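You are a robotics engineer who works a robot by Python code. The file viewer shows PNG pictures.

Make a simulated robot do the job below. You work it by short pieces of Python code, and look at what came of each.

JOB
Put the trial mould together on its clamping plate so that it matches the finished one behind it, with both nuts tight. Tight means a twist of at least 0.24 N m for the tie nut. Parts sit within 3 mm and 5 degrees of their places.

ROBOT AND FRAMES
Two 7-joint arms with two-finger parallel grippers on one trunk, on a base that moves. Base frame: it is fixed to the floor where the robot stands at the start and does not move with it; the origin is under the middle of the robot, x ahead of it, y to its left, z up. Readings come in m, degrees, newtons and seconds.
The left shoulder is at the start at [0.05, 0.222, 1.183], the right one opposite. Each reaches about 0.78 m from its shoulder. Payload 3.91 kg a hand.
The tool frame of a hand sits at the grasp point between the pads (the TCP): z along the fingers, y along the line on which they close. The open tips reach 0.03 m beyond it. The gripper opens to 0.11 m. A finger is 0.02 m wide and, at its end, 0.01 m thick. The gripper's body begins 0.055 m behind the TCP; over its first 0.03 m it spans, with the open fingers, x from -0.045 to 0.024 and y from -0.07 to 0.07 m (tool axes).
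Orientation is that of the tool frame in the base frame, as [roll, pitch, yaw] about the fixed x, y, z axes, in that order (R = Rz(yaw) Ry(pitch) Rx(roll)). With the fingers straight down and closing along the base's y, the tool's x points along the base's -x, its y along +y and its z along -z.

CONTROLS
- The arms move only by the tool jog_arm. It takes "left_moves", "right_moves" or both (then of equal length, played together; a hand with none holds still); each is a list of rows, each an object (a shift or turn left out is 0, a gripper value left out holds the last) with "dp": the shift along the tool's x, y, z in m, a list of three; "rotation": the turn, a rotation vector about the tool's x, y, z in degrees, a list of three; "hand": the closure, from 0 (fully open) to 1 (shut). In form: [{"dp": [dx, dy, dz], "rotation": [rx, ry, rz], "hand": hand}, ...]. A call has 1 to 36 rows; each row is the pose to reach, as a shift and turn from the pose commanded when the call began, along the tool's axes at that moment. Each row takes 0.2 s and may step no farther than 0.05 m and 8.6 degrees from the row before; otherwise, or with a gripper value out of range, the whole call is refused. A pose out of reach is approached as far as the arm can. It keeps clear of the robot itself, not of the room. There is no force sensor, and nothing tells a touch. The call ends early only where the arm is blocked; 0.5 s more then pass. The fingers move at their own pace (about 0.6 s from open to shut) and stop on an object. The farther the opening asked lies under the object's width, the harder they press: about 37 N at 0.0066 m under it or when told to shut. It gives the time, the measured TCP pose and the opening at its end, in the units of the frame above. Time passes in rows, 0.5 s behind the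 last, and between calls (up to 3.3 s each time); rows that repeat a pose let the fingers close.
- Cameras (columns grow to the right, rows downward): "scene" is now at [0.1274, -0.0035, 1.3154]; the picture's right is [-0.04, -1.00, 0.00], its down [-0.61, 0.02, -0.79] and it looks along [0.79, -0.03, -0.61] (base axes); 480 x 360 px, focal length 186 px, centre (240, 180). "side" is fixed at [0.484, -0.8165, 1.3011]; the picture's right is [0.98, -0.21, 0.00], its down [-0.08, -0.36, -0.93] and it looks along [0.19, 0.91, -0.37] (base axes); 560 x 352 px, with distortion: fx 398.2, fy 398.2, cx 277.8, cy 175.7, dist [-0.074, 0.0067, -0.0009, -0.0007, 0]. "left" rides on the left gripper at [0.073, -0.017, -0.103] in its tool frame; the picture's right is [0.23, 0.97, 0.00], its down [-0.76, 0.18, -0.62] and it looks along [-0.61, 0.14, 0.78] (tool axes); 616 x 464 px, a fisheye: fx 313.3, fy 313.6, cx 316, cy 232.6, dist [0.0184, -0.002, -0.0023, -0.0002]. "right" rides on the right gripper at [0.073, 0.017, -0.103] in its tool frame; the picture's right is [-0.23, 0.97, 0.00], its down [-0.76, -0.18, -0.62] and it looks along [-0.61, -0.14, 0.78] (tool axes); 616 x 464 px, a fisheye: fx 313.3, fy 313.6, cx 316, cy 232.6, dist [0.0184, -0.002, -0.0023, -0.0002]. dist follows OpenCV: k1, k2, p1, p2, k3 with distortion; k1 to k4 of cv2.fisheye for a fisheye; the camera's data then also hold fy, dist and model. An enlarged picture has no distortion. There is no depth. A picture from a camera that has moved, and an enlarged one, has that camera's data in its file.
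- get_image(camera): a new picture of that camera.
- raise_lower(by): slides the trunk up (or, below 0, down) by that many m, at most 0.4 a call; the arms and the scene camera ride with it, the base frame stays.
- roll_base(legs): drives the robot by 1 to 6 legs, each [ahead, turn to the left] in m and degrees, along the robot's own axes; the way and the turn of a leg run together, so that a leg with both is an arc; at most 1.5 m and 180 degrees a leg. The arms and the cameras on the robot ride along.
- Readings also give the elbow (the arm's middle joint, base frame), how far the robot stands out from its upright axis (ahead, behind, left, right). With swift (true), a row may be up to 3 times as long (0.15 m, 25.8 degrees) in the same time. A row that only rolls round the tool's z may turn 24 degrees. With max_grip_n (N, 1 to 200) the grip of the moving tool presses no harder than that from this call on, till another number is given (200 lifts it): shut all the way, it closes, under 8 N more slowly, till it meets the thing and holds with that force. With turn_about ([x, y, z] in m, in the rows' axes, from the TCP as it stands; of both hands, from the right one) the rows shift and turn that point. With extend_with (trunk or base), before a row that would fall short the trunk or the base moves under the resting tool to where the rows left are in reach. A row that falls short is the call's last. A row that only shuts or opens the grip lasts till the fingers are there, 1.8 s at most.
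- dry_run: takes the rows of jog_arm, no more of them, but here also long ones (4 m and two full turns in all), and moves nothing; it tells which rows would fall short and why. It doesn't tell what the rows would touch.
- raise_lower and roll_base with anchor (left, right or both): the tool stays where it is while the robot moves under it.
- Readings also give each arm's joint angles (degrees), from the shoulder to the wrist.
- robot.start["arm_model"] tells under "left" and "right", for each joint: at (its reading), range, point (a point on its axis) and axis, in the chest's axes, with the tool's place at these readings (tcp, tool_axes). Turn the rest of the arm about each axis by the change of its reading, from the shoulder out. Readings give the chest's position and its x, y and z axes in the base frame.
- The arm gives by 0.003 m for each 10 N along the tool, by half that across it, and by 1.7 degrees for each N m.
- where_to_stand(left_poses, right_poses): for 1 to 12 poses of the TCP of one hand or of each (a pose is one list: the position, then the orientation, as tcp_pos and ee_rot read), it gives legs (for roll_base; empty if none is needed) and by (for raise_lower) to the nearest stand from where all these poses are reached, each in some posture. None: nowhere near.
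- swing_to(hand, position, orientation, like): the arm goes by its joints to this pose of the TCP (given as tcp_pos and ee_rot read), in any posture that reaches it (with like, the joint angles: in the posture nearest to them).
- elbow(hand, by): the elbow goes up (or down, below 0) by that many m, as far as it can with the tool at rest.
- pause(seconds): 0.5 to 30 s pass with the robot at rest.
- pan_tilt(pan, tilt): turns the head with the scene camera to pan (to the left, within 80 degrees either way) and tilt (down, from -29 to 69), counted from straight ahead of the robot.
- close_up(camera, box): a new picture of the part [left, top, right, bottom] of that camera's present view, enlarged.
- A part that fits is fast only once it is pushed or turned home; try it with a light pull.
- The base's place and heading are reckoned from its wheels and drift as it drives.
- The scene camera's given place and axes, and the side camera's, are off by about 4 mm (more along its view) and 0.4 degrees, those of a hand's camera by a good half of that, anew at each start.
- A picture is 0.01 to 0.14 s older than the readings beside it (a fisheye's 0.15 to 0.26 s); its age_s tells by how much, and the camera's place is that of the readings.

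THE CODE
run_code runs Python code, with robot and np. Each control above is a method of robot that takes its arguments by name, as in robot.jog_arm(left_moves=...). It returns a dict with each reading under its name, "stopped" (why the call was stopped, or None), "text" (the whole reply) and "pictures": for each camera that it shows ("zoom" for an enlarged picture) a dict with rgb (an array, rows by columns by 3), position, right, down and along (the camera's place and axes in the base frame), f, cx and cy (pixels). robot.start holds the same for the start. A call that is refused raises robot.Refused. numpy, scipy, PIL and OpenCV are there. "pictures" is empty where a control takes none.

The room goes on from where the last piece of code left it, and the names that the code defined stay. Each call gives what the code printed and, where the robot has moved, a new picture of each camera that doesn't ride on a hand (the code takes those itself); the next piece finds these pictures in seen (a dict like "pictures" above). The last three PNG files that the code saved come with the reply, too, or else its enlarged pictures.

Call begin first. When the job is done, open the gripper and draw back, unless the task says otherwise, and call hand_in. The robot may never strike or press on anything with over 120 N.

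Request:
begin()

```text
The code runs in /workdir/runs/start0.
time_s: 0.0
left_tcp_pos: [0.498, 0.1256, 1.1163]
left_ee_rot: [180.0, 0.1, -179.9]
left_finger_gap: 0.1099
left_joint angles: [107.7, 27.3, -93.6, 79.5, -75.4, 97.3, -127.3]
left_elbow: [0.3128, 0.3386, 1.2636]
right_tcp_pos: [0.3325, -0.2284, 1.1837]
right_ee_rot: [-180.0, 0.0, 180.0]
right_finger_gap: 0.1099
right_joint angles: [-18.5, 131.9, 43.4, 116.9, 132.9, -86.6, 48.4]
right_elbow: [0.1316, -0.4329, 1.3792]
trunk travel left (down, up): [-0.425, 0.057]
robot x, y, heading: [-0.0008, -0.0005, -0.1]
stands out: [0.547, 0.293, 0.405, 0.508]
chest position: [0.0002, 0.0003, 1.1832]
chest axes: [[1.0, 0.0, 0.0], [0.0, 1.0, 0.0], [0.0, 0.0, 1.0]]
head pan, tilt: [-2.3, 37.7]
at 0 s; pictures: scene, side
```

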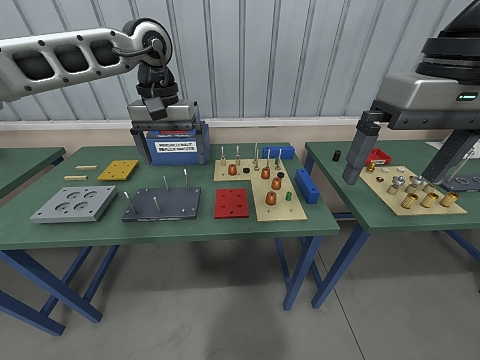

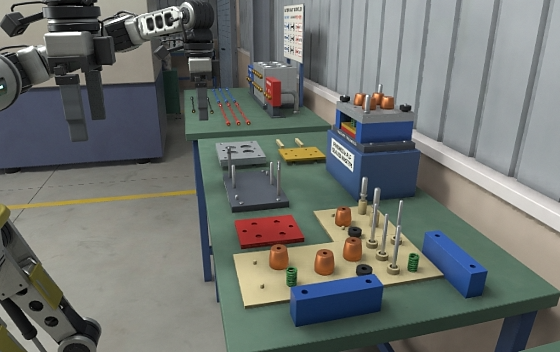

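```python
print(robot.start.keys())
print(robot.start['arm_model'])
from PIL import Image
def sv(r,name,key='zoom'):
    p=r['pictures'][key]; Image.fromarray(p['rgb']).save(name); return p
r=robot.close_up(camera='side',box=[310,70,440,200]);p=sv(r,'a.png');print(r['text'], p['rgb'].shape)
r=robot.close_up(camera='side',box=[220,170,500,340]);sv(r,'b.png')
r=robot.close_up(camera='side',box=[205,120,345,230]);sv(r,'c.png')
```

```text
dict_keys(['stopped', 'text', 'time_s', 'left_tcp_pos', 'left_ee_rot', 'left_finger_gap', 'left_joint angles', 'left_elbow', 'right_tcp_pos', 'right_ee_rot', 'right_finger_gap', 'right_joint angles', 'right_elbow', 'trunk travel left (down, up)', 'robot x, y, heading', 'stands out', 'chest position', 'chest axes', 'head pan, tilt', 'pictures', 'arm_model'])
{'left': {'at': [107.65, 27.35, -93.58, 79.51, -75.38, 97.3, -127.35], 'range': [[-66.0, 170.0], [-23.0, 147.0], [-147.0, 147.0], [2.0, 144.0], [-164.0, 164.0], [-115.0, 115.0], [-172.0, 172.0]], 'point': [[0.05, 0.1578, 0.0], [0.05, 0.2222, 0.0], [0.1256, 0.2633, 0.0241], [0.311, 0.3412, 0.0818], [0.3815, 0.2809, 0.0985], [0.4995, 0.1265, 0.1234], [0.4995, 0.1265, 0.0684]], 'axis': [[0.0, -1.0, 0.0], [-0.3033, 0.0, 0.9529], [-0.8464, -0.4594, -0.2694], [0.2753, 0.0555, -0.9597], [-0.6023, 0.788, -0.1273], [0.7945, 0.6073, 0.0], [0.0, 0.0001, 1.0]], 'slides': [False, False, False, False, False, False, False], 'tcp': [0.4995, 0.1265, -0.0666], 'tool_axes': [[-1.0, -0.0008, 0.0], [-0.0008, 1.0, -0.0001], [0.0, -0.0001, -1.0]]}, 'right': {'at': [-18.47, 131.9, 43.38, 116.9, 132.92, -86.56, 48.44], 'range': [[-66.0, 170.0], [-23.0, 147.0], [-147.0, 147.0], [2.0, 144.0], [-164.0, 164.0], [-115.0, 115.0], [-172.0, 172.0]], 'point': [[0.05, -0.1578, 0.0], [0.05, -0.2222, 0.0], [0.0689, -0.2887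, 0.0566], [0.13, -0.4346, 0.1936], [0.2026, -0.375, 0.2017], [0.3325, -0.2289, 0.1901], [0.3326, -0.2289, 0.1351]], 'axis': [[0.0, -1.0, 0.0], [-0.9485, 0.0, 0.3168], [0.2116, -0.7443, 0.6335], [-0.4802, 0.4854, 0.7306], [0.6635, 0.7458, -0.0594], [0.7472, -0.6647, 0.0006], [0.0008, 0.0001, -1.0]], 'slides': [False, False, False, False, False, False, False], 'tcp': [0.3327, -0.2289, 0.0001], 'tool_axes': [[-1.0, 0.0017, -0.0008], [0.0017, 1.0, 0.0001], [0.0008, 0.0001, -1.0]]}}
2.65 times; it has an f, cx and cy of its own (350, 560, 3)
at 0 s; pictures: a.png, b.png, c.png
```

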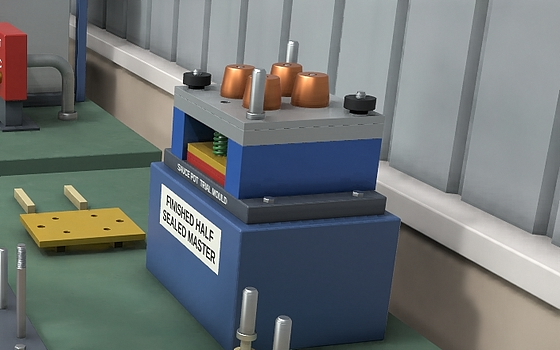

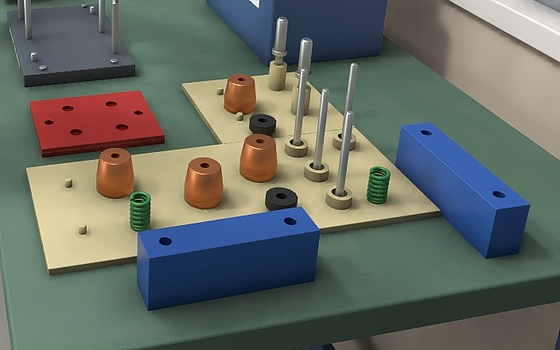

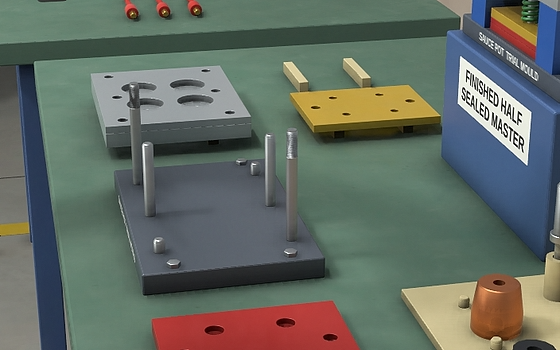

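```python
r=robot.close_up(camera='scene',box=[20,135,140,230]);p=sv(r,'a.png');print(r['text'], p['rgb'].shape)
r=robot.close_up(camera='scene',box=[110,90,230,230]);sv(r,'b.png')
r=robot.close_up(camera='scene',box=[205,130,335,230]);sv(r,'c.png')
for k,v in robot.start['pictures'].items(): print(k,{a:b for a,b in v.items() if a!='rgb'})
```

```text
3.79 times; it has an f, cx and cy of its own (360, 480, 3)
scene {'position': array([ 0.1274, -0.0035,  1.3154]), 'right': array([-0.0403, -0.9992,  0.    ]), 'down': array([-0.6113,  0.0247, -0.791 ]), 'along': array([ 0.7904, -0.0319, -0.6118]), 'f': 185.6, 'cx': 240.0, 'cy': 180.0, 'age_s': 0.03}
right {'position': array([ 0.2596, -0.2109,  1.2863]), 'right': array([ 2.279e-01,  9.737e-01, -8.000e-04]), 'down': array([ 0.7607, -0.1776,  0.6243]), 'along': array([ 0.6077, -0.1429, -0.7812]), 'f': 313.3, 'cx': 316.0, 'cy': 232.6, 'fy': 313.6, 'dist': array([ 0.0184, -0.002 , -0.0023, -0.0002]), 'model': 'fisheye', 'age_s': 0.19}
left {'position': array([0.4264, 0.1105, 1.22  ]), 'right': array([-2.275e-01,  9.738e-01, -2.000e-04]), 'down': array([0.7606, 0.1779, 0.6244]), 'along': array([ 0.608 ,  0.1419, -0.7812]), 'f': 313.3, 'cx': 316.0, 'cy': 232.6, 'fy': 313.6, 'dist': array([ 0.0184, -0.002 , -0.0023, -0.0002]), 'model': 'fisheye', 'age_s': 0.221}
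side {'position': array([ 0.484 , -0.8165,  1.3011]), 'right': array([ 0.9778, -0.2095,  0.    ]), 'down': array([-0.0778, -0.363 , -0.9286]), 'along': array([ 0.1945,  0.9079, -0.3712]), 'f': 398.2, 'cx': 277.8, 'cy': 175.7, 'fy': 398.2, 'dist': array([-0.074 ,  0.0067, -0.0009, -0.0007,  0.    ]), 'model': 'radial', 'age_s': 0.043}
at 0 s; pictures: a.png, b.png, c.png
```

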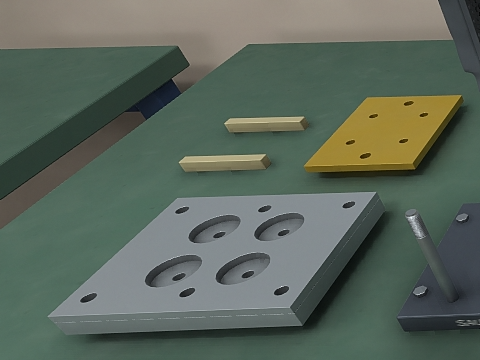

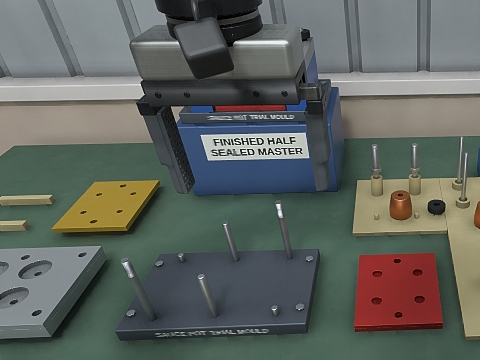

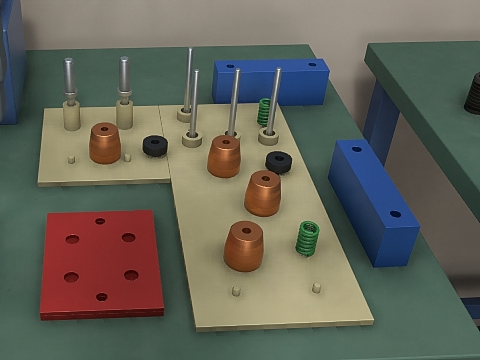

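```python
import time, cv2, os
from scipy.spatial.transform import Rotation as Rot
r=robot.get_image(camera='left');p=sv(r,'a.png','left');print(r['text'])
print({k:v for k,v in r.items() if k!='pictures'})
r=robot.get_image(camera='right');p=sv(r,'b.png','right')
r=robot.close_up(camera='side',box=[330,80,425,160]);p=sv(r,'c.png');print({a:b for a,b in p.items() if a!='rgb'})
print(os.listdir('.'))
```

```text
taken
{'stopped': None, 'text': 'taken', 'taken': ''}
{'position': array([ 0.484 , -0.8165,  1.3011]), 'right': array([ 0.9778, -0.2095,  0.    ]), 'down': array([-0.0778, -0.363 , -0.9286]), 'along': array([ 0.1945,  0.9079, -0.3712]), 'f': 1714.0, 'cx': -154.3, 'cy': 417.5, 'age_s': 0.043}
['now.json', '.link', '.new', 'a.png', '.mark', 'c.png', '.shown', 'printed.txt', 'pics', 'b.png']
at 0 s; pictures: a.png, b.png, c.png
```

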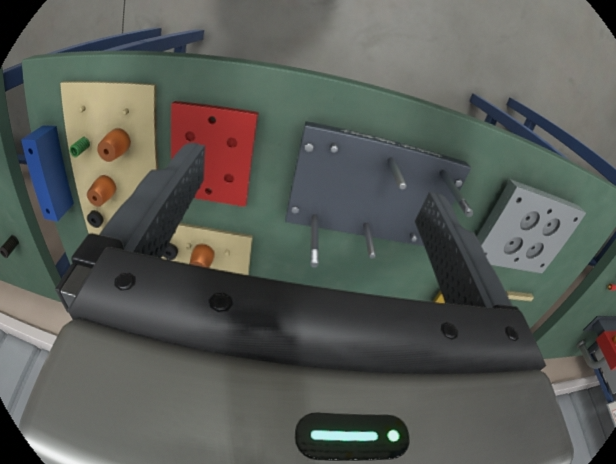

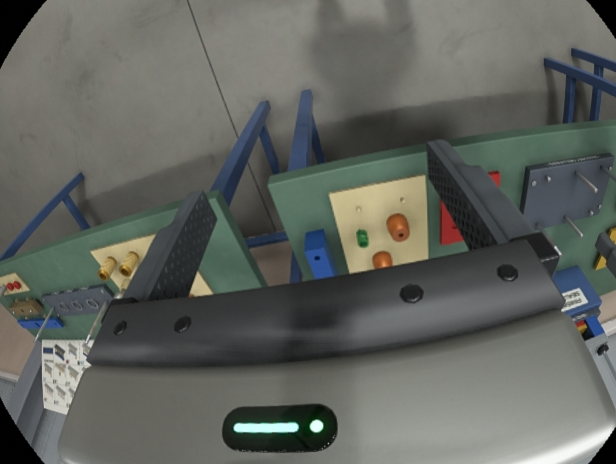

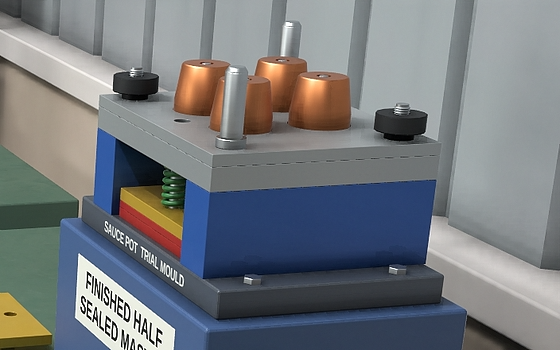

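```python
src = r'''
import numpy as np, cv2, time, pickle
from PIL import Image, ImageDraw
from scipy.spatial.transform import Rotation as Rot
from scipy.optimize import least_squares
np.set_printoptions(precision=4,suppress=True,linewidth=150)
def camR(p):
    R=np.array([p['right'],p['down'],p['along']],float).T
    u,s,vt=np.linalg.svd(R); return u@vt
def proj(p,X):
    X=np.atleast_2d(np.array(X,float)); c=(X-np.array(p['position']))@camR(p)
    fx=p['f'];fy=p.get('fy',fx);m=p.get('model')
    if m=='fisheye':
        r=np.hypot(c[:,0],c[:,1]);th=np.arctan2(r,c[:,2]);k=p['dist']
        td=th*(1+k[0]*th**2+k[1]*th**4+k[2]*th**6+k[3]*th**8);s=td/np.maximum(r,1e-12)
        x=c[:,0]*s;y=c[:,1]*s
    else:
        x=c[:,0]/c[:,2];y=c[:,1]/c[:,2]
        if m=='radial':
            k1,k2,p1,p2,k3=p['dist'];r2=x*x+y*y;q=1+k1*r2+k2*r2**2+k3*r2**3
            x,y=x*q+2*p1*x*y+p2*(r2+2*x*x),y*q+p1*(r2+2*y*y)+2*p2*x*y
    return np.stack([fx*x+p['cx'],fy*y+p['cy']],1)
def ray(p,uv):
    uv=np.atleast_2d(np.array(uv,float));fx=p['f'];fy=p.get('fy',fx);m=p.get('model')
    x=(uv[:,0]-p['cx'])/fx;y=(uv[:,1]-p['cy'])/fy
    if m=='fisheye':
        td=np.hypot(x,y);th=td.copy();k=p['dist']
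        for i in range(20): th=td/(1+k[0]*th**2+k[1]*th**4+k[2]*th**6+k[3]*th**8)
        s=np.sin(th)/np.maximum(td,1e-12);c=np.stack([x*s,y*s,np.cos(th)],1)
    else:
        if m=='radial':
            q=cv2.undistortPoints(np.stack([x,y],1)[:,None],np.eye(3),np.array(p['dist']))[:,0];x,y=q[:,0],q[:,1]
        c=np.stack([x,y,np.ones_like(x)],1);c/=np.linalg.norm(c,axis=1)[:,None]
    return c@camR(p).T
def onz(p,uv,z):
    d=ray(p,uv);o=np.array(p['position']);t=(z-o[2])/d[:,2];X=o+d*t[:,None]
    return X[0] if np.ndim(uv)==1 else X
def tri(obs):
    A=np.zeros((3,3));b=np.zeros(3);L=[]
    for p,uv in obs:
        d=ray(p,uv)[0];o=np.array(p['position']);M=np.eye(3)-np.outer(d,d);A+=M;b+=M@o;L.append((M,o))
    X=np.linalg.solve(A,b);return X,np.array([np.linalg.norm(M@(X-o)) for M,o in L])
def save(img,name):
    if isinstance(img,dict): img=img['rgb']
    Image.fromarray(np.ascontiguousarray(img)).save(name)
'''
open('h1.py','w').write(src); exec(src)
def zoom(cam,box,name=None):
    p=robot.close_up(camera=cam,box=[int(round(b)) for b in box])['pictures']['zoom']
    if name: save(p,name)
    return p
def pic(cam,name=None):
    p=robot.get_image(camera=cam)['pictures'][cam]
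    if name: save(p,name)
    return p
s1=zoom('scene',[110,90,230,230]); d1=zoom('side',[205,120,345,230])
s2=zoom('scene',[205,130,335,230]); d2=zoom('side',[220,170,500,340])
s3=zoom('scene',[20,135,140,230])
for n,o in dict(rodNearLeft=[(s1,(125,261)),(d1,(133,86))],rodFarRight=[(s1,(278,202)),(d1,(292,130))],gpNear=[(s1,(201,276)),(d1,(148,144))],gpFar=[(s1,(226,225)),(d1,(270,136))],
  dowNR=[(s1,(275,307)),(d1,(159,240))],plateNR=[(s1,(308,324)),(d1,(143,279))],plateFR=[(s1,(319,249)),(d1,(325,259))],
  redNR=[(s2,(163,309)),(d2,(41,145))],matNR=[(s2,(373,321)),(d2,(49,270))],core1=[(s2,(245,231)),(d2,(114,156))],core2=[(s2,(265,178)),(d2,(204,166))],core3=[(s2,(225,143)),(d2,(259,142))],core4=[(s2,(104,129)),(d2,(239,80))],
  blkhole=[(s2,(396,214)),(d2,(165,241))],blk2=[(s2,(314,65)),(d2,(498,194))],grey=[(s3,(348,205)),(d1,(229,112))],yel=[(s3,(365,155)),(d1,(335,113))]).items():
    print(n,*tri(o))
```

```text
rodNearLeft [0.5788 0.3372 0.9339] [0.0017 0.0017]
rodFarRight [0.6983 0.176  0.9359] [0.0026 0.0026]
gpNear [0.5825 0.256  0.9035] [0.0024 0.0024]
gpFar [0.6946 0.2567 0.9013] [0.0035 0.0035]
dowNR [0.5805 0.1735 0.8455] [0.0024 0.0024]
plateNR [0.5613 0.1288 0.8317] [0.0026 0.0026]
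plateFR [0.7179 0.1341 0.8315] [0.0029 0.0029]
redNR [ 0.56   -0.049   0.8294] [0.0051 0.0051]
matNR [ 0.5428 -0.2493  0.8203] [0.0035 0.0035]
core1 [ 0.6286 -0.1375  0.8619] [0.0029 0.0029]
core2 [ 0.7153 -0.1754  0.8619] [0.0027 0.0027]
core3 [ 0.7889 -0.1416  0.8603] [0.0033 0.0033]
core4 [0.8215 0.0037 0.8618] [0.0023 0.0023]
blkhole [ 0.6394 -0.2941  0.8708] [0.0036 0.0036]
blk2 [ 0.9662 -0.2941  0.8697] [0.0048 0.0048]
grey [0.6943 0.4827 0.8505] [0.0021 0.0021]
yel [0.8302 0.5466 0.817 ] [0.0034 0.0034]
at 0 s; pictures: 013_zoom.png, 014_zoom.png, 015_zoom.png
```

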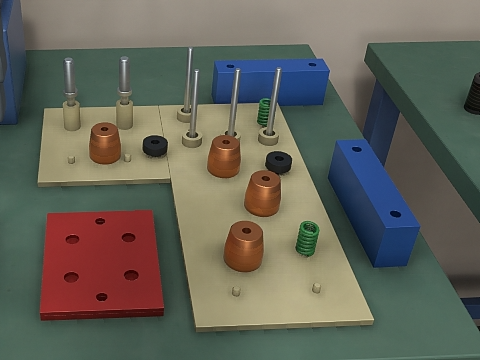

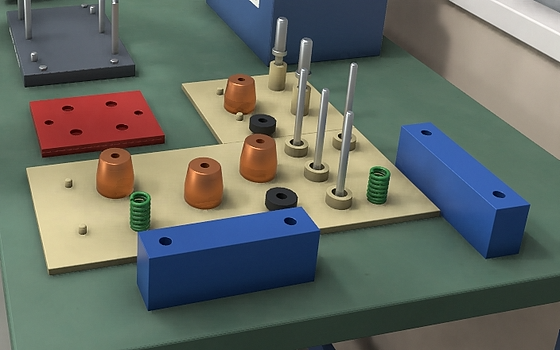

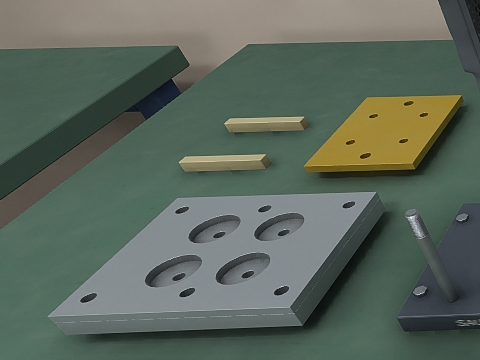

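```python
m1=zoom('side',[330,80,425,160]); m2=zoom('scene',[125,95,215,165],'a.png')
p=zoom('side',[0,150,280,352],'b.png')
for nm,kw in dict(far=dict(right_poses=[[0.96,-0.24,0.86,180,0,180]]),both=dict(right_poses=[[0.96,-0.24,0.86,180,0,180],[0.64,0.256,0.95,180,0,180],[0.64,0.256,0.85,180,0,180]]),
   left=dict(left_poses=[[0.83,0.5,0.82,180,0,180],[0.64,0.256,0.98,180,0,180]])).items():
    r=robot.where_to_stand(**kw); print(nm,r['text'])
```

```text
far legs: [[0.0, -14.0], [0.3092, 0.0], [0.0, 44.0]]
by: -0.1
both legs: [[0.3, 0.0], [0.0, 30.0]]
by: -0.1
left legs: [[0.0, 11.3], [0.3824, 0.0], [0.0, -11.3]]
by: -0.1
at 0 s; pictures: scene, side, a.png, b.png
```

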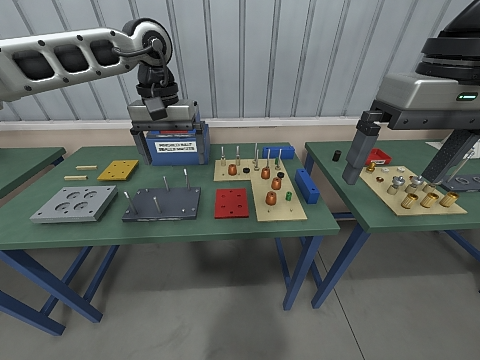

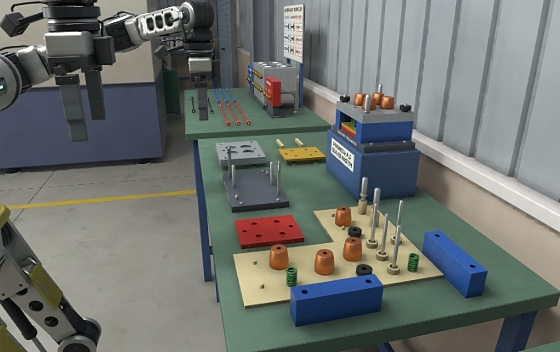

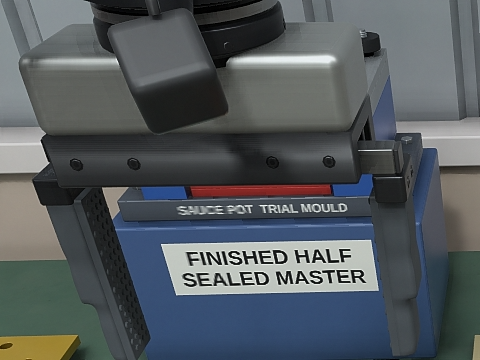

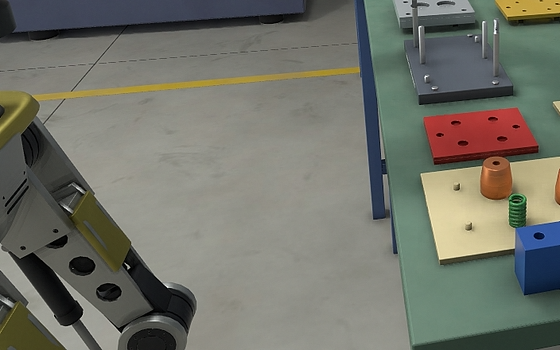

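```python
src = r'''
R0=np.diag([-1.,1.,-1.])
def Rz(a): return Rot.from_euler('z',a,degrees=True).as_matrix()
def Ry(a): return Rot.from_euler('y',a,degrees=True).as_matrix()
def Rx(a): return Rot.from_euler('x',a,degrees=True).as_matrix()
def D(yaw=0,lean=0):
    # fingers down; lean>0: fingers point away from the camera side (forward for yaw 0)
    return Rz(yaw)@Ry(-lean)@R0
def rpy(R): return Rot.from_matrix(R).as_euler('xyz',degrees=True)
def upd(r):
    for k,v in r.items():
        if k not in('pictures','text'): ST[k]=v
    return r
def meas(h): return np.array(ST[h+'_tcp_pos'],float),Rot.from_euler('xyz',ST[h+'_ee_rot'],degrees=True).as_matrix()
def sync(h=None):
    for k in ([h] if h else ['left','right']): CMD[k]=meas(k)
def show(h):
    p,R=meas(h);pc,Rc=CMD[h]
    print(h,'t=%.0f'%ST['time_s'],'pos',p,'meas-cmd mm',np.round((p-pc)*1e3,1),'rot',np.round(Rot.from_matrix(R@Rc.T).as_rotvec(degrees=True),2),'gap',ST[h+'_finger_gap'],'q',ST[h+'_joint angles'],'stopped',ST['stopped'])
def mkrows(h,poses,hands=None):
    p0,Rc=CMD[h];rows=[]
    for i,(p,R) in enumerate(poses):
        row={'dp':[float(x) for x in Rc.T@(p-p0)],'rotation':[float(x) for x in Rot.from_matrix(Rc.T@R).as_rotvec(degrees=True)]}
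        if hands is not None and hands[i] is not None: row['hand']=float(hands[i])
        rows.append(row)
    return rows
def interp(a,b,step,rstep,ease=True):
    (p0,R0_),(p1,R1)=a,b
    rv=Rot.from_matrix(R0_.T@R1).as_rotvec()
    n=max(np.linalg.norm(p1-p0)/step,np.degrees(np.linalg.norm(rv))/rstep)
    n=int(max(1,np.ceil(n-1e-6)))
    if ease and n>=2:
        w=np.array([0.4]+[1.]*n+[0.4]) if n<4 else np.array([0.3,0.7]+[1.]*(n-1)+[0.7,0.3])
        s=np.cumsum(w)/w.sum()
    else: s=np.arange(1,n+1)/n
    return [(p0+(p1-p0)*t,R0_@Rot.from_rotvec(rv*t).as_matrix()) for t in s]
class Halt(Exception): pass
def play(h,poses,hands=None,strict=True,**kw):
    r=None
    for i in range(0,len(poses),36):
        ch=poses[i:i+36]
        r=upd(robot.jog_arm(**{h+'_moves':mkrows(h,ch,None if hands is None else hands[i:i+36])},**kw))
        if r['stopped']:
            print('STOPPED',r['text']); sync(h)
            if strict: raise Halt(r['stopped'])
            return r
        CMD[h]=ch[-1]
    return r
def go(h,p=None,R=None,d=None,step=0.04,rstep=7.5,hand=None,hold=0,quiet=False,**kw):
    p0,Rc=CMD[h]
    p=p0.copy() if p is None else np.array(p,float)
    if d is not None: p=p+np.array(d,float)
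    R=Rc if R is None else R
    poses=interp(CMD[h],(p,R),step,rstep); poses+=[poses[-1]]*hold
    r=play(h,poses,None if hand is None else [hand]*len(poses),**kw)
    if not quiet: show(h)
    return r
def gapv(g): return float(np.clip(1-g/0.11,0,1))
def grip(h,gap,n=3,quiet=False,**kw):
    r=play(h,[CMD[h]]*n,[gapv(gap)]*n,**kw)
    if not quiet: show(h)
    return r
def dry(h,poses):
    r=robot.dry_run(**{h+'_moves':mkrows(h,[(np.array(p,float),R) for p,R in poses])}); return r['text']
def swing(h,p,R,like=None):
    kw={} if like is None else dict(like=[float(x) for x in like])
    r=upd(robot.swing_to(hand=h,position=[float(x) for x in p],orientation=[float(x) for x in rpy(R)],**kw))
    if r['stopped']: print(r['text']); sync(h)
    else: CMD[h]=(np.array(p,float),R)
    show(h); return r
def info(): print({k:ST[k] for k in ['robot x, y, heading','chest position','trunk travel left (down, up)','stands out','head pan, tilt','left_elbow','right_elbow']})
'''
open('h2.py','w').write(src); exec(src)
ST={};CMD={};upd(robot.start);sync()
print(dry('left',[([0.42,0.45,1.2],D(0))]))
r=go('left',[0.42,0.45,1.2],D(0)); print(r['text'])
m2=zoom('scene',[135,85,215,165],'a.png')
```

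```text
every row is in reach
left t=3 pos [0.4233 0.4511 1.1991] meas-cmd mm [ 3.3  1.1 -0.9] rot [-0.1 -0.1  0.1] gap 0.1099 q [126.5, 65.7, -100.9, 76.8, -80.3, 115.2, -168.1] stopped None
time_s: 2.9
left_tcp_pos: [0.4233, 0.4511, 1.1991]
left_ee_rot: [-179.9, 0.1, -179.9]
left_finger_gap: 0.1099
left_joint angles: [126.5, 65.7, -100.9, 76.8, -80.3, 115.2, -168.1]
left_elbow: [0.165, 0.4839, 1.2614]
right_tcp_pos: [0.3325, -0.2285, 1.1837]
right_ee_rot: [-180.0, 0.0, 180.0]
right_finger_gap: 0.1099
right_joint angles: [-18.4, 131.9, 43.4, 116.8, 133.0, -86.6, 48.4]
right_elbow: [0.1305, -0.4333, 1.3759]
left joints allow a turn about the tool's z of: [0.0, -340.0]
trunk travel left (down, up): [-0.425, 0.057]
robot x, y, heading: [-0.0008, -0.0005, -0.1]
stands out: [0.468, 0.293, 0.545, 0.508]
chest position: [0.0002, 0.0003, 1.1827]
chest axes: [[1.0, 0.0, 0.0], [0.0, 1.0, 0.0], [0.0, 0.0, 1.0]]
head pan, tilt: [-2.3, 37.7]
at 3 s; pictures: scene, side, a.png
```

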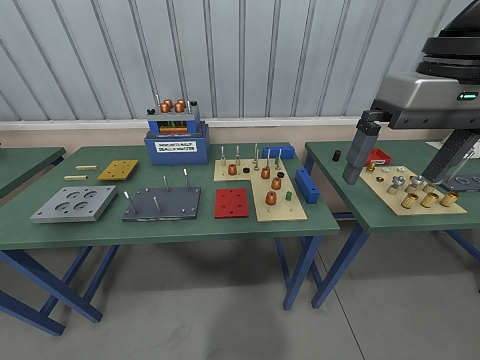

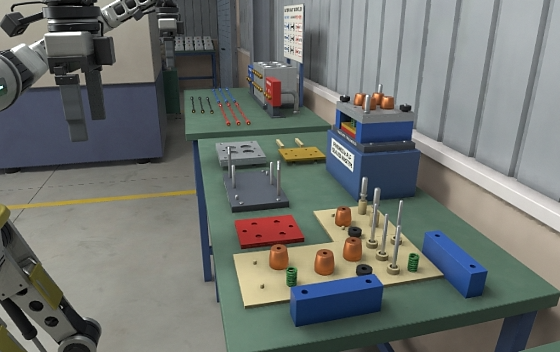

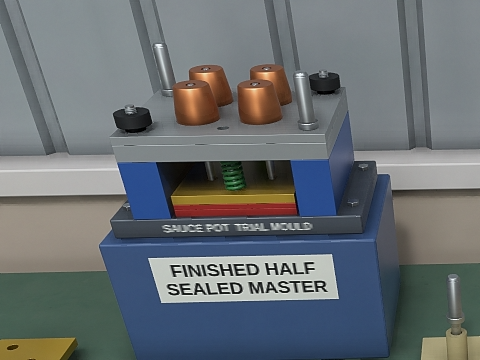

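```python
src = r'''
AM=robot.start['arm_model']
def rod(a,t):
    K=np.array([[0,-a[2],a[1]],[a[2],0,-a[0]],[-a[1],a[0],0]]);return np.eye(3)+np.sin(t)*K+(1-np.cos(t))*K@K
_M={}
for h_ in ('left','right'):
    m=AM[h_];ax=np.array(m['axis'],float);ax/=np.linalg.norm(ax,axis=1)[:,None]
    u,s,vt=np.linalg.svd(np.array(m['tool_axes'],float).T)
    _M[h_]=(np.array(m['at']),np.array(m['point']),ax,np.array(m['tcp']),u@vt,np.array(m['range']))
def fk(h,q,full=False):
    at,pt,ax,tcp,Rt,rg=_M[h];R=np.eye(3);t=np.zeros(3);P=[];A=[]
    for i in range(7):
        P.append(R@pt[i]+t);A.append(R@ax[i])
        Ri=rod(ax[i],np.radians(q[i]-at[i]));t=t+R@(pt[i]-Ri@pt[i]);R=R@Ri
    if full: return R@tcp+t,R@Rt,np.array(P),np.array(A)
    return R@tcp+t,R@Rt
def chest():
    return np.array(ST['chest position'],float),np.array(ST['chest axes'],float).T
def ik(h,p,R,q0,ch=None,margin=4,w=0.02):
    c,Rc=chest() if ch is None else ch
    pl=Rc.T@(np.array(p)-c);Rl=Rc.T@R;rg=_M[h][5];lo=rg[:,0]+margin;hi=rg[:,1]-margin
    q=np.clip(np.array(q0,float),lo,hi)
    for it in range(120):
        a,b,P,A=fk(h,q,True)
        e=np.r_[pl-a,0.3*Rot.from_matrix(Rl@b.T).as_rotvec()]
        if np.linalg.norm(e)<2e-5: break
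        J=np.vstack([np.cross(A,a-P).T,0.3*A.T])
        free=np.ones(7,bool)
        for k in range(3):
            Jf=J*free;dq=np.degrees(Jf.T@np.linalg.solve(Jf@Jf.T+2e-4*np.eye(6),e))
            bad=((q<=lo+1e-6)&(dq<0))|((q>=hi-1e-6)&(dq>0))
            if not (bad&free).any(): break
            free&=~bad
        dq*=min(1,15/max(1e-9,np.abs(dq).max()));q=np.clip(q+dq,lo,hi)
    return q,np.linalg.norm(e)
def iks(h,p,R,ch=None,n=30,margin=4,seed=0):
    rg=_M[h][5];rs=np.random.RandomState(seed);out=[];c,Rc=chest() if ch is None else ch
    for i in range(n):
        q,e=ik(h,p,R,rs.uniform(rg[:,0],rg[:,1]),ch,margin)
        if e<5e-4:
            out.append((np.min(np.r_[q-rg[:,0],rg[:,1]-q]),q,Rc@fk(h,q,True)[2][3]+c))
    out.sort(key=lambda x:-x[0]);return out
def fkw(h,q=None):
    c,Rc=chest();a,b=fk(h,ST[h+'_joint angles'] if q is None else q);return Rc@a+c,Rc@b
'''
open('h3.py','w').write(src); exec(src)
for h in ('left','right'): print(fkw(h)[0],meas(h)[0])
ch=(np.array([0.28,0.08,1.2]),np.eye(3))
for h,p in [('left',[0.64,0.256,0.87]),('left',[0.64,0.256,1.0]),('left',[0.85,0.5,0.85]),('right',[0.64,0.256,0.87]),('right',[0.64,0.256,1.0]),('right',[0.63,-0.14,0.86]),('right',[0.85,-0.14,0.9])]:
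    o=iks(h,p,D(0),ch,n=20);print(h,p,len(o))
    for m,q,e in o[:4]: print('   ',round(m),np.round(q),e)
```

```text
[0.423  0.4517 1.1989] [0.4233 0.4511 1.1991]
[ 0.333  -0.2286  1.1836] [ 0.3325 -0.2285  1.1837]
left [0.64, 0.256, 0.87] 5
    13 [  34.   41.  -51.  116. -128.  102. -123.] [0.4711 0.485  1.0112]
    12 [  33.   40.  -50.  116.   52. -103.   56.] [0.4699 0.4836 1.0089]
    9 [  30.   38.  -46.  116.   49. -106.   54.] [0.4625 0.4744 0.9956]
    5 [  24.   33.  -38.  116. -136.  110. -131.] [0.4494 0.4547 0.9731]
left [0.64, 0.256, 1.0] 9
    13 [  69.   49.  -68.  123.  -99.  102. -110.] [0.5272 0.5151 1.1309]
    12 [  67.   49.  -66.  123.   81. -103.   70.] [0.5268 0.5138 1.1262]
    11 [ 128.   39. -136.  123.  -75.   59. -112.] [0.5285 0.4799 1.3341]
    5 [  59.   46.  -56.  123.   77. -110.   69.] [0.5243 0.5033 1.0961]
left [0.85, 0.5, 0.85] 9
    25 [ 63.  11.  44.  27. -34. -85. -29.] [0.594  0.3727 1.0804]
    25 [ 76.   7. 102.  27.  87.  73. 145.] [0.613  0.3581 1.1242]
    25 [ 70.   7.  76.  27. -67. -79. -34.] [0.6062 0.3585 1.1023]
    25 [ 59.  24. -14.  27.  24. -86. -15.] [0.5757 0.4175 1.0762]
right [0.64, 0.256, 0.87] 0
right [0.64, 0.256, 1.0] 11
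    5 [ 89. -18. -91.  69. -91.  89. -93.] [ 0.6066 -0.0306  1.1953]
    4 [  78.  -19.  -79.   69. -106.   99.  -94.] [ 0.6001 -0.0268  1.1479]
    4 [  98.  -19. -101.   69.  -78.   80.  -94.] [ 0.6029 -0.0268  1.2345]
    4 [  78.  -19.  -79.   69.   74. -100.   86.] [ 0.6    -0.0268  1.1476]
right [0.63, -0.14, 0.86] 4
    22 [ 35.  52. -56. 118.  57. -93.  55.] [ 0.4514 -0.3668  1.0457]
    8 [  17.   39.  -32.  118.   44. -107.   43.] [ 0.4174 -0.3216  0.9783]
    6 [  16.   37.  -30.  118. -137.  109. -138.] [ 0.4143 -0.3152  0.9721]
    6 [ 105.   44. -141.  118. -101.   49. -107.] [ 0.5492 -0.3403  1.2415]
right [0.85, -0.14, 0.9] 13
    20 [ 62.  23. -54.  58.  55. -95.  25.] [ 0.5816 -0.2455  1.0773]
    20 [  94.   24. -126.   58.  -67.   64. -152.] [ 0.6095 -0.2462  1.2091]
    19 [  65.   25.  -61.   58. -118.   92. -153.] [ 0.5844 -0.253   1.0905]
    13 [  57.   19.  -41.   58. -136.  100. -159.] [ 0.5771 -0.2277  1.0564]
at 3 s; pictures: none, as the robot has not moved
```

```python
p=pic('scene')
for n,uv,z in [('legRF',(287,309),0),('legLF',(58,334),0),('legLB',(97,321),0),('edgeL',(0,244),0.812),('edgeR',(339,229),0.812),('backR',(291,143),0.812),('backL',(80,147),0.812)]:
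    print(n,onz(p,uv,z))
upd(robot.pan_tilt(pan=0,tilt=69)); p=pic('scene','a.png'); print(p['position'],p['along'])
p=pic('left','b.png')
```

```text
legRF [ 0.5296 -0.3066  0.    ]
legLF [0.462  1.0006 0.    ]
legLB [0.5146 0.8169 0.    ]
edgeL [0.4866 0.7178 0.812 ]
edgeR [ 0.4997 -0.3457  0.812 ]
backR [ 1.1254 -0.3484  0.812 ]
backL [1.1242 0.8772 0.812 ]
[ 0.0964 -0.      1.275 ] [ 0.363  -0.0001 -0.9318]
at 4 s; pictures: scene, side, a.png, b.png
```

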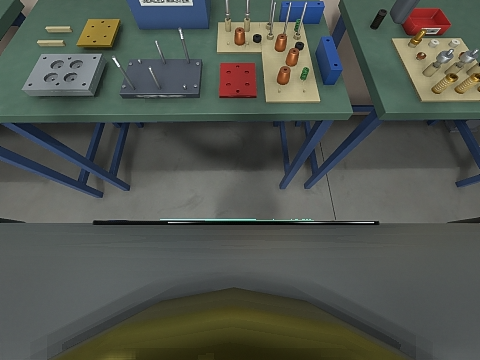

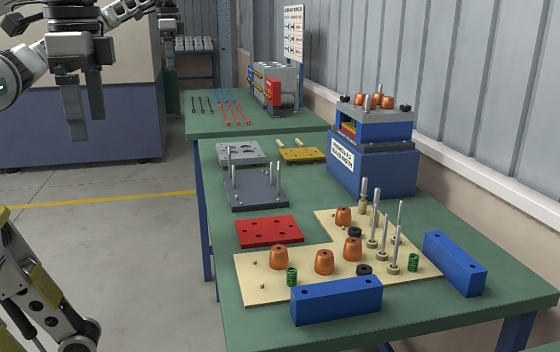

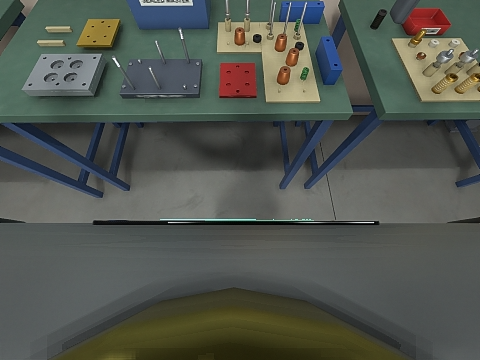

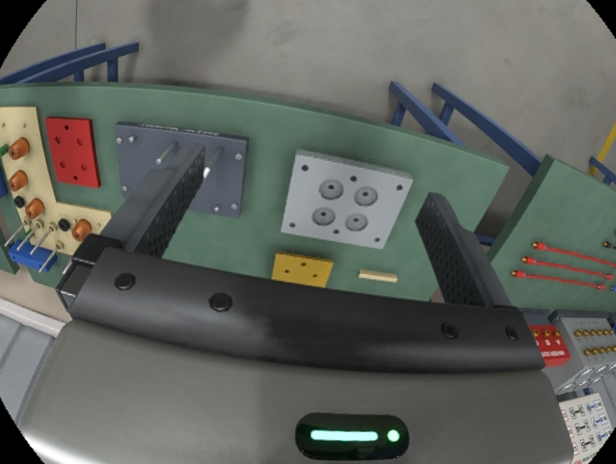

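```python
upd(robot.pan_tilt(pan=0,tilt=45))
go('left',[0.42,0.45,1.15],D(110),rstep=8)
go('left',None,D(220),rstep=8)
p=pic('left','a.png'); pb=p
```

```text
left t=9 pos [0.4208 0.4509 1.1508] meas-cmd mm [0.8 0.9 0.8] rot [0.09 0.03 0.  ] gap 0.1099 q [125.8, 69.7, -106.8, 83.3, -79.9, 108.2, -56.6] stopped None
left t=13 pos [0.4215 0.4519 1.1506] meas-cmd mm [1.5 1.9 0.6] rot [-0.14  0.01 -0.1 ] gap 0.1099 q [128.5, 69.4, -110.7, 83.2, -78.7, 107.0, 53.1] stopped None
at 13 s; pictures: scene, side, a.png
```

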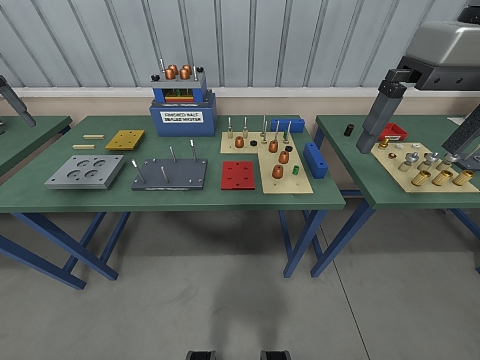

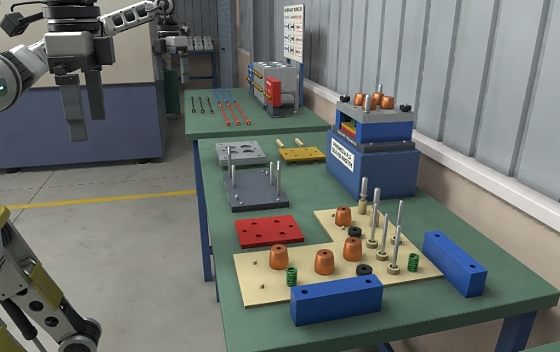

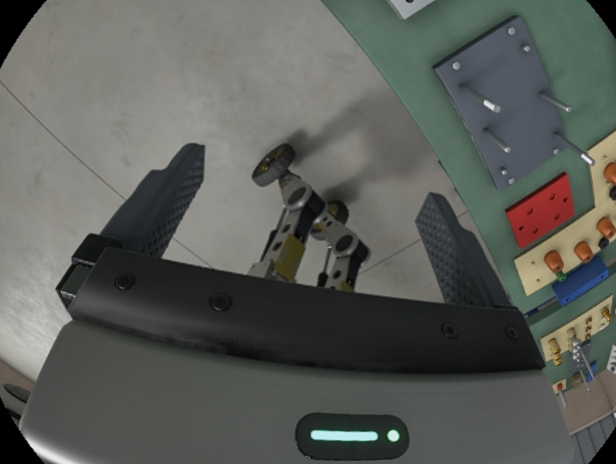

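```python
for h,p in [('right',[0.42,-0.28,1.13]),('left',[0.42,0.40,1.13])]:
    o=iks(h,p,D(0),n=30);print(h)
    for m,q,e in o[:8]: print('   ',round(m),np.round(q),e)
swing('right',[0.42,-0.28,1.13],D(0),like=[100,45,-100,100,95,-90,50])
swing('left',[0.42,0.40,1.13],D(0),like=[120,55,-120,90,100,-85,30])
info()
```

```text
right
    21 [ 130.   56. -115.  102.  -68.   94. -138.] [ 0.1954 -0.4591  1.2917]
    21 [ 130.   56. -115.  102.  -68.   94. -138.] [ 0.1956 -0.4592  1.2912]
    15 [ 119.   58. -102.  102.  -72.  100. -136.] [ 0.2047 -0.4641  1.2647]
    14 [ 118.   58. -100.  102.  -73.  101. -135.] [ 0.2059 -0.4644  1.2613]
    14 [-32. 133.  38. 102. 125. -81.  35.] [ 0.1762 -0.4305  1.3554]
    10 [-56. 123.  72. 102. 110. -97.  43.] [ 0.2004 -0.4624  1.2767]
    7 [ 103.   58.  -80.  102.  102. -108.   47.] [ 0.2193 -0.4645  1.225 ]
    6 [ 103.   58.  -80.  102.  -79.  109. -133.] [ 0.2197 -0.4644  1.2241]
left
    22 [-32. 117.  40.  93. 113. -93.  20.] [0.1436 0.4808 1.2996]
    20 [-22. 127.  19.  93. 124. -82.  14.] [0.138  0.4549 1.3483]
    17 [-42. 114.  53.  93. 108. -98.  22.] [0.149  0.4887 1.2749]
    15 [ 133.   68. -120.   93.  -74.  100. -157.] [0.1519 0.4912 1.2639]
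    10 [ 121.   69. -104.   93.  -78.  105. -156.] [0.1585 0.4943 1.242 ]
    9 [ 117.   70.  -99.   93.  101. -106.   24.] [0.1605 0.4947 1.2362]
    9 [ 146.   63. -138.   93.  -68.   93. -160.] [0.1443 0.4823 1.2957]
    8 [135. -15. 122.  93.  46.  75. 120.] [0.2655 0.164  1.3816]
right t=18 pos [ 0.4207 -0.2796  1.1296] meas-cmd mm [ 0.7  0.4 -0.4] rot [0.1 0.1 0.1] gap 0.1099 q [109.6, 58.4, -89.0, 102.2, 104.1, -104.8, 45.6] stopped None
left t=23 pos [0.419  0.3991 1.1293] meas-cmd mm [-1.  -0.9 -0.7] rot [-0.1  0.  -0. ] gap 0.1099 q [136.1, 66.9, -123.8, 93.1, 107.1, -98.6, 22.3] stopped None
{'robot x, y, heading': [-0.0008, -0.0005, -0.1], 'chest position': [-0.0006, 0.0002, 1.1849], 'trunk travel left (down, up)': [-0.425, 0.057], 'stands out': [0.468, 0.293, 0.555, 0.528], 'head pan, tilt': [0.0, 45.1], 'left_elbow': [0.1481, 0.4919, 1.2726], 'right_elbow': [0.2145, -0.4641, 1.2388]}
at 23 s; pictures: scene, side
```

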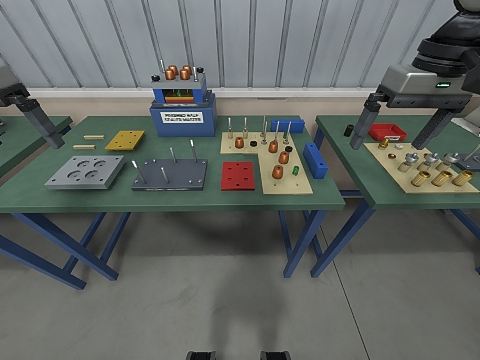

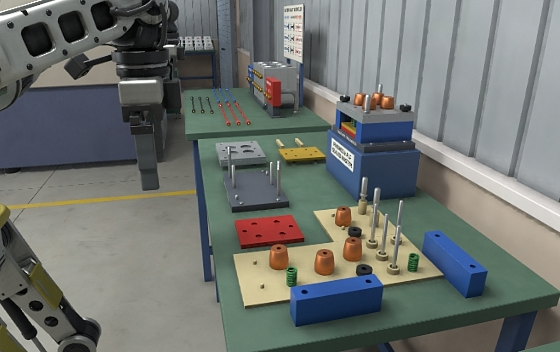

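```python
def drive(legs,**kw):
    r=upd(robot.roll_base(legs=[[float(a),float(b)] for a,b in legs],**kw)); sync()
    if r['stopped']: print(r['text'])
    info(); return r
drive([[0,20],[0.24,0]])
p=pic('right','a.png'); p=pic('left','b.png')
```

```text
{'robot x, y, heading': [0.2277, 0.0838, 20.6], 'chest position': [0.228, 0.0849, 1.1832], 'trunk travel left (down, up)': [-0.425, 0.057], 'stands out': [0.469, 0.293, 0.555, 0.528], 'head pan, tilt': [0.0, 45.1], 'left_elbow': [0.1949, 0.5978, 1.2723], 'right_elbow': [0.5919, -0.2756, 1.2413]}
at 26 s; pictures: scene, side, a.png, b.png
```

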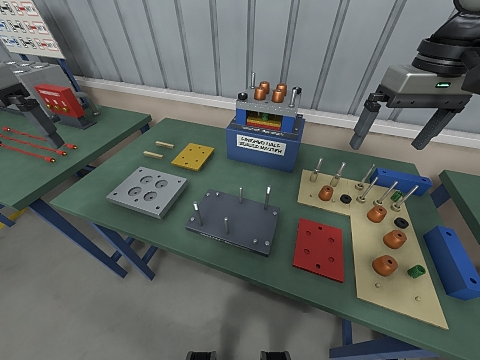

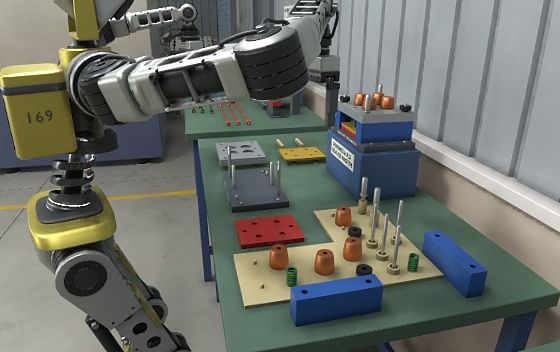

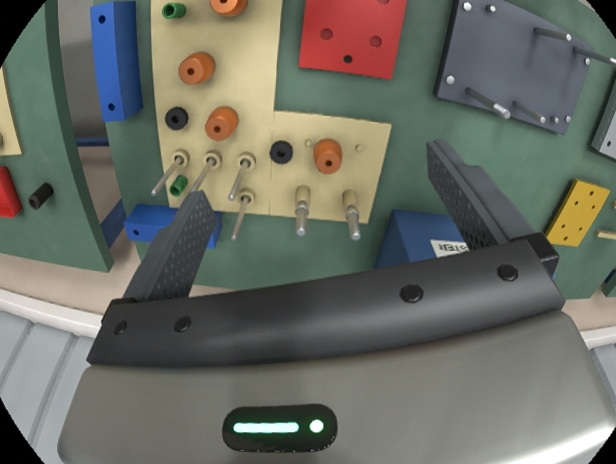

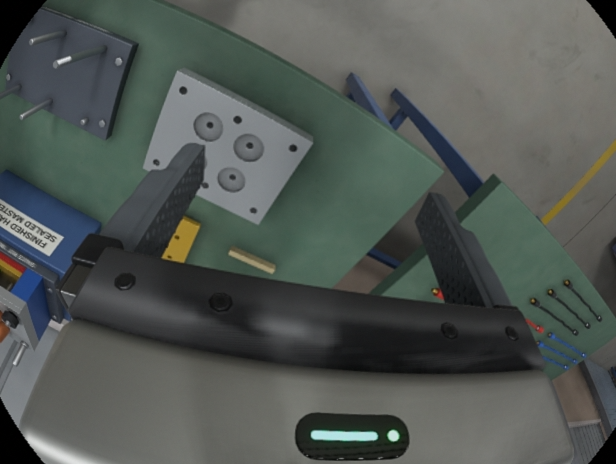

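```python
def zat(cam,X,half,name=None,base=None):
    # enlarged picture round a world point; half = half size (m)
    b=base if base is not None else pic(cam)
    X=np.array(X,float);d=X-b['position'];dist=np.linalg.norm(d)
    uv=proj(b,X)[0];H,W=b['rgb'].shape[:2]
    hw=max(b['f']*half/dist, H/12/1.0);hx=hw*W/H
    l,t,r_,bt=uv[0]-hx,uv[1]-hw,uv[0]+hx,uv[1]+hw
    if l<0: r_-=l;l=0
    if t<0: bt-=t;t=0
    if r_>W: l-=r_-W;r_=W
    if bt>H: t-=bt-H;bt=H
    return zoom(cam,[max(l,0),max(t,0),r_,bt],name)
print(dry('right',[([0.60,0.0,1.0],D(0)),([0.60,0.0,0.94],D(0))]))
go('right',[0.60,0.0,1.05],D(0));go('right',[0.60,0.0,0.94],D(0))
b=pic('right','a.png')
z=zat('right',[0.63,0.0,0.828],0.09,'b.png',b);print({a:c for a,c in z.items() if a!='rgb'},z['rgb'].shape);print({a:c for a,c in b.items() if a!='rgb'})
```

```text
every row is in reach
right t=28 pos [ 0.5977 -0.0017  1.0487] meas-cmd mm [-2.3 -1.7 -1.3] rot [ 0.1 -0.3  0.3] gap 0.1099 q [103.0, 62.3, -91.3, 132.9, 101.1, -93.2, 91.3] stopped None
right t=30 pos [ 0.5997 -0.0023  0.9389] meas-cmd mm [-0.3 -2.3 -1.1] rot [ 0.1 -0.2  0.3] gap 0.1099 q [91.1, 61.7, -103.7, 132.5, 81.5, -80.2, 91.8] stopped None
{'position': array([0.5267, 0.0158, 1.0431]), 'right': array([0.2215, 0.9752, 0.0032]), 'down': array([ 0.7604, -0.1748,  0.6255]), 'along': array([ 0.6105, -0.1361, -0.7802]), 'f': 490.5, 'cx': 286.5, 'cy': 453.7, 'age_s': 0.192} (616, 616, 3)
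{'position': array([0.5267, 0.0158, 1.0431]), 'right': array([0.2215, 0.9752, 0.0032]), 'down': array([ 0.7604, -0.1748,  0.6255]), 'along': array([ 0.6105, -0.1361, -0.7802]), 'f': 313.3, 'cx': 316.0, 'cy': 232.6, 'fy': 313.6, 'dist': array([ 0.0184, -0.002 , -0.0023, -0.0002]), 'model': 'fisheye', 'age_s': 0.192}
at 29 s; pictures: scene, side, a.png, b.png
```

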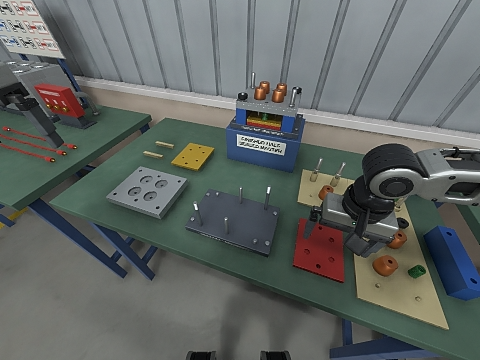

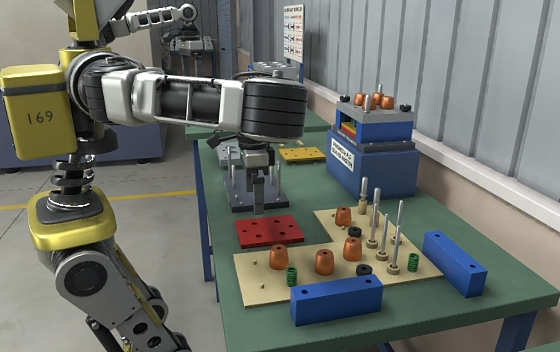

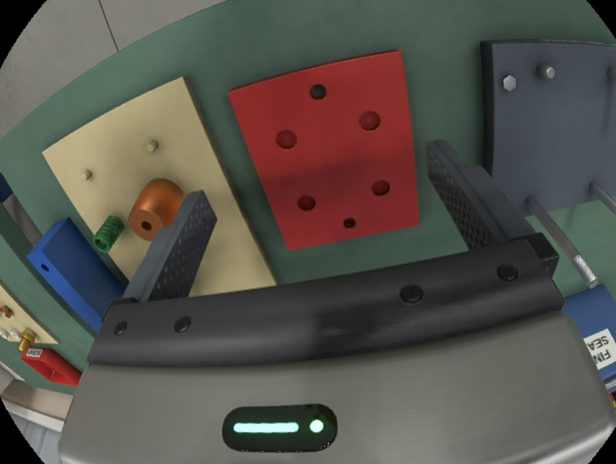

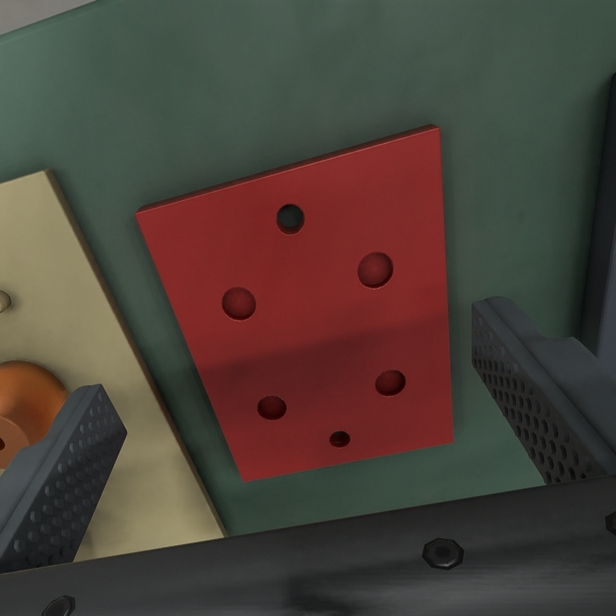

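```python
src=r'''
def samp(p,X,interp=cv2.INTER_LINEAR):
    sh=X.shape[:-1];uv=proj(p,X.reshape(-1,3)).astype(np.float32)-np.float32(PIXOFF)
    mx=uv[:,0].reshape(sh[0],-1);my=uv[:,1].reshape(sh[0],-1)
    return cv2.remap(p['rgb'].astype(np.float32),mx,my,interp,borderValue=(-1,-1,-1)).reshape(*sh,3)
PIXOFF=0.5
def ortho(p,c,half,n=600,u=(0,-1,0),v=(-1,0,0),grid=0,gain=1,marks=()):
    # view of the plane through c spanned by u (picture right) and v (picture down)
    u=np.array(u,float);v=np.array(v,float);c=np.array(c,float);s=(np.arange(n)+0.5-n/2)*2*half/n
    X=c+s[None,:,None]*u+s[:,None,None]*v
    im=np.clip(samp(p,X,cv2.INTER_CUBIC)*gain,0,255).astype(np.uint8)
    if grid:
        for ax,w in((0,u),(1,v)):
            c0=c@w
            for k in range(int(np.ceil((c0-half)/grid)),int(np.floor((c0+half)/grid))+1):
                t=int(round((k*grid-c0)/(2*half)*n+n/2-0.5));val=k*grid*np.sign(w[np.argmax(np.abs(w))])
                ov=im.copy()
                if ax==0: cv2.line(ov,(t,0),(t,n),(255,255,0),1)
                else: cv2.line(ov,(0,t),(n,t),(255,255,0),1)
                im=cv2.addWeighted(ov,0.3,im,0.7,0)
                cv2.putText(im,'%g'%round(val*1e3,1),(t+2,12) if ax==0 else (2,t-2),cv2.FONT_HERSHEY_SIMPLEX,0.38,(255,255,255),1,cv2.LINE_AA)
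    for m in marks:
        X=np.array(m[0],float)-c;t=np.array([X@u,X@v])/(2*half)*n+n/2-0.5
        cv2.circle(im,(int(t[0]*16),int(t[1]*16)),int(m[1]/(2*half)*n*16),(0,255,255),1,cv2.LINE_AA,4)
    return im
def fitcirc(P,w=None,r=None,sc=2e-4):
    c0=P.mean(0);r0=np.linalg.norm(P-c0,axis=1).mean()
    if r is None:
        o=least_squares(lambda x:np.linalg.norm(P-x[:2],axis=1)-x[2],np.r_[c0,r0],loss='cauchy',f_scale=sc,x_scale=1e-3);return o.x[:2],o.x[2],o.fun
    o=least_squares(lambda x:np.linalg.norm(P-x[:2],axis=1)-r,c0,loss='cauchy',f_scale=sc,x_scale=1e-3);return o.x[:2],r,o.fun
from scipy.ndimage import gaussian_filter, gaussian_filter1d
def circle(p,c,r,search=0.004,tol=0.0006,arc=None,fixr=False,res=1e-4):
    # finds a horizontal circle of about radius r near c (on plane z=c[2]); returns centre, radius, quality
    c=np.array(c,float);half=r+search+0.002;n=int(2*half/res)//2*2;s=(np.arange(n)+0.5-n/2)*res
    X=c+s[None,:,None]*np.array([1.,0,0])+s[:,None,None]*np.array([0,1.,0])
    im=samp(p,X,cv2.INTER_CUBIC);ok=im.min(2)>-0.5
    im=gaussian_filter(np.sqrt(np.clip(im,0,None)+5),(1.5,1.5,0))
    gy,gx=np.gradient(im,axis=(0,1));ok=cv2.erode(ok.astype(np.uint8),np.ones((11,11)))>0
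    gx*=ok[...,None];gy*=ok[...,None]
    a=np.radians(np.arange(0,360,4.)) if arc is None else np.radians(np.arange(arc[0],arc[1],3.))
    k=int(search/res);o=np.arange(-k,k+1,2);sc=np.zeros((len(o),len(o)))
    for t in a:
        g=np.minimum(np.linalg.norm(gx*np.cos(t)+gy*np.sin(t),axis=2),0.35)
        sc+=g[np.ix_(np.round(n/2-0.5+o+r/res*np.sin(t)).astype(int),np.round(n/2-0.5+o+r/res*np.cos(t)).astype(int))]
    iy,ix=np.unravel_index(np.argmax(gaussian_filter(sc,1)),sc.shape);cc=np.array([o[ix],o[iy]])*res;rr=r
    for it,tl in enumerate((tol,tol*0.7)):
        rad=rr+np.arange(-tl,tl,res/3);px=((cc[0]+rad[None]*np.cos(a)[:,None])/res+n/2-0.5).astype(np.float32);py=((cc[1]+rad[None]*np.sin(a)[:,None])/res+n/2-0.5).astype(np.float32)
        G=np.linalg.norm(cv2.remap(gx.astype(np.float32),px,py,cv2.INTER_LINEAR)*np.cos(a)[:,None,None]+cv2.remap(gy.astype(np.float32),px,py,cv2.INTER_LINEAR)*np.sin(a)[:,None,None],axis=2)
        j=G.argmax(1);good=(j>0)&(j<len(rad)-1)&(G.max(1)>0.02)
        if good.sum()<8: return c,r,0
        P=cc+np.stack([rad[j]*np.cos(a),rad[j]*np.sin(a)],1)
        cc,rr,f=fitcirc(P[good],r=r if fixr else None)
    return c+np.r_[cc,0],rr,float((np.abs(f)<2.5e-4).sum()/len(a))
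def tile(ims,cols,name):
    h=max(i.shape[0] for i in ims);w=max(i.shape[1] for i in ims);rows=(len(ims)+cols-1)//cols
    o=np.zeros((rows*h,cols*w,3),np.uint8)
    for k,i in enumerate(ims): o[k//cols*h:k//cols*h+i.shape[0],k%cols*w:k%cols*w+i.shape[1]]=i
    save(o,name)
def zat(cam,X,half,name=None,base=None):
    b=base if base is not None else pic(cam)
    X=np.array(X,float);dist=np.linalg.norm(X-b['position'])
    uv=proj(b,X)[0];H,W=b['rgb'].shape[:2]
    if cam in('left','right'): hw=hx=max(b['f']*half/dist,30)
    else: hw=max(b['f']*half/dist,H/12);hx=hw*W/H
    l,t,r_,bt=uv[0]-hx,uv[1]-hw,uv[0]+hx,uv[1]+hw
    return zoom(cam,[max(l,0),max(t,0),min(r_,W),min(bt,H)],name)
'''
open('h4.py','w').write(src); exec(src)
save(ortho(z,[0.63,0,0.828],0.09,n=900,grid=0.01),'a.png')
z2=zat('right',[0.60,-0.025,0.828],0.02,'b.png',b);print(z2['f'],z2['rgb'].shape)
```

```text
2297.9 (616, 616, 3)
at 29 s; pictures: a.png, b.png
```

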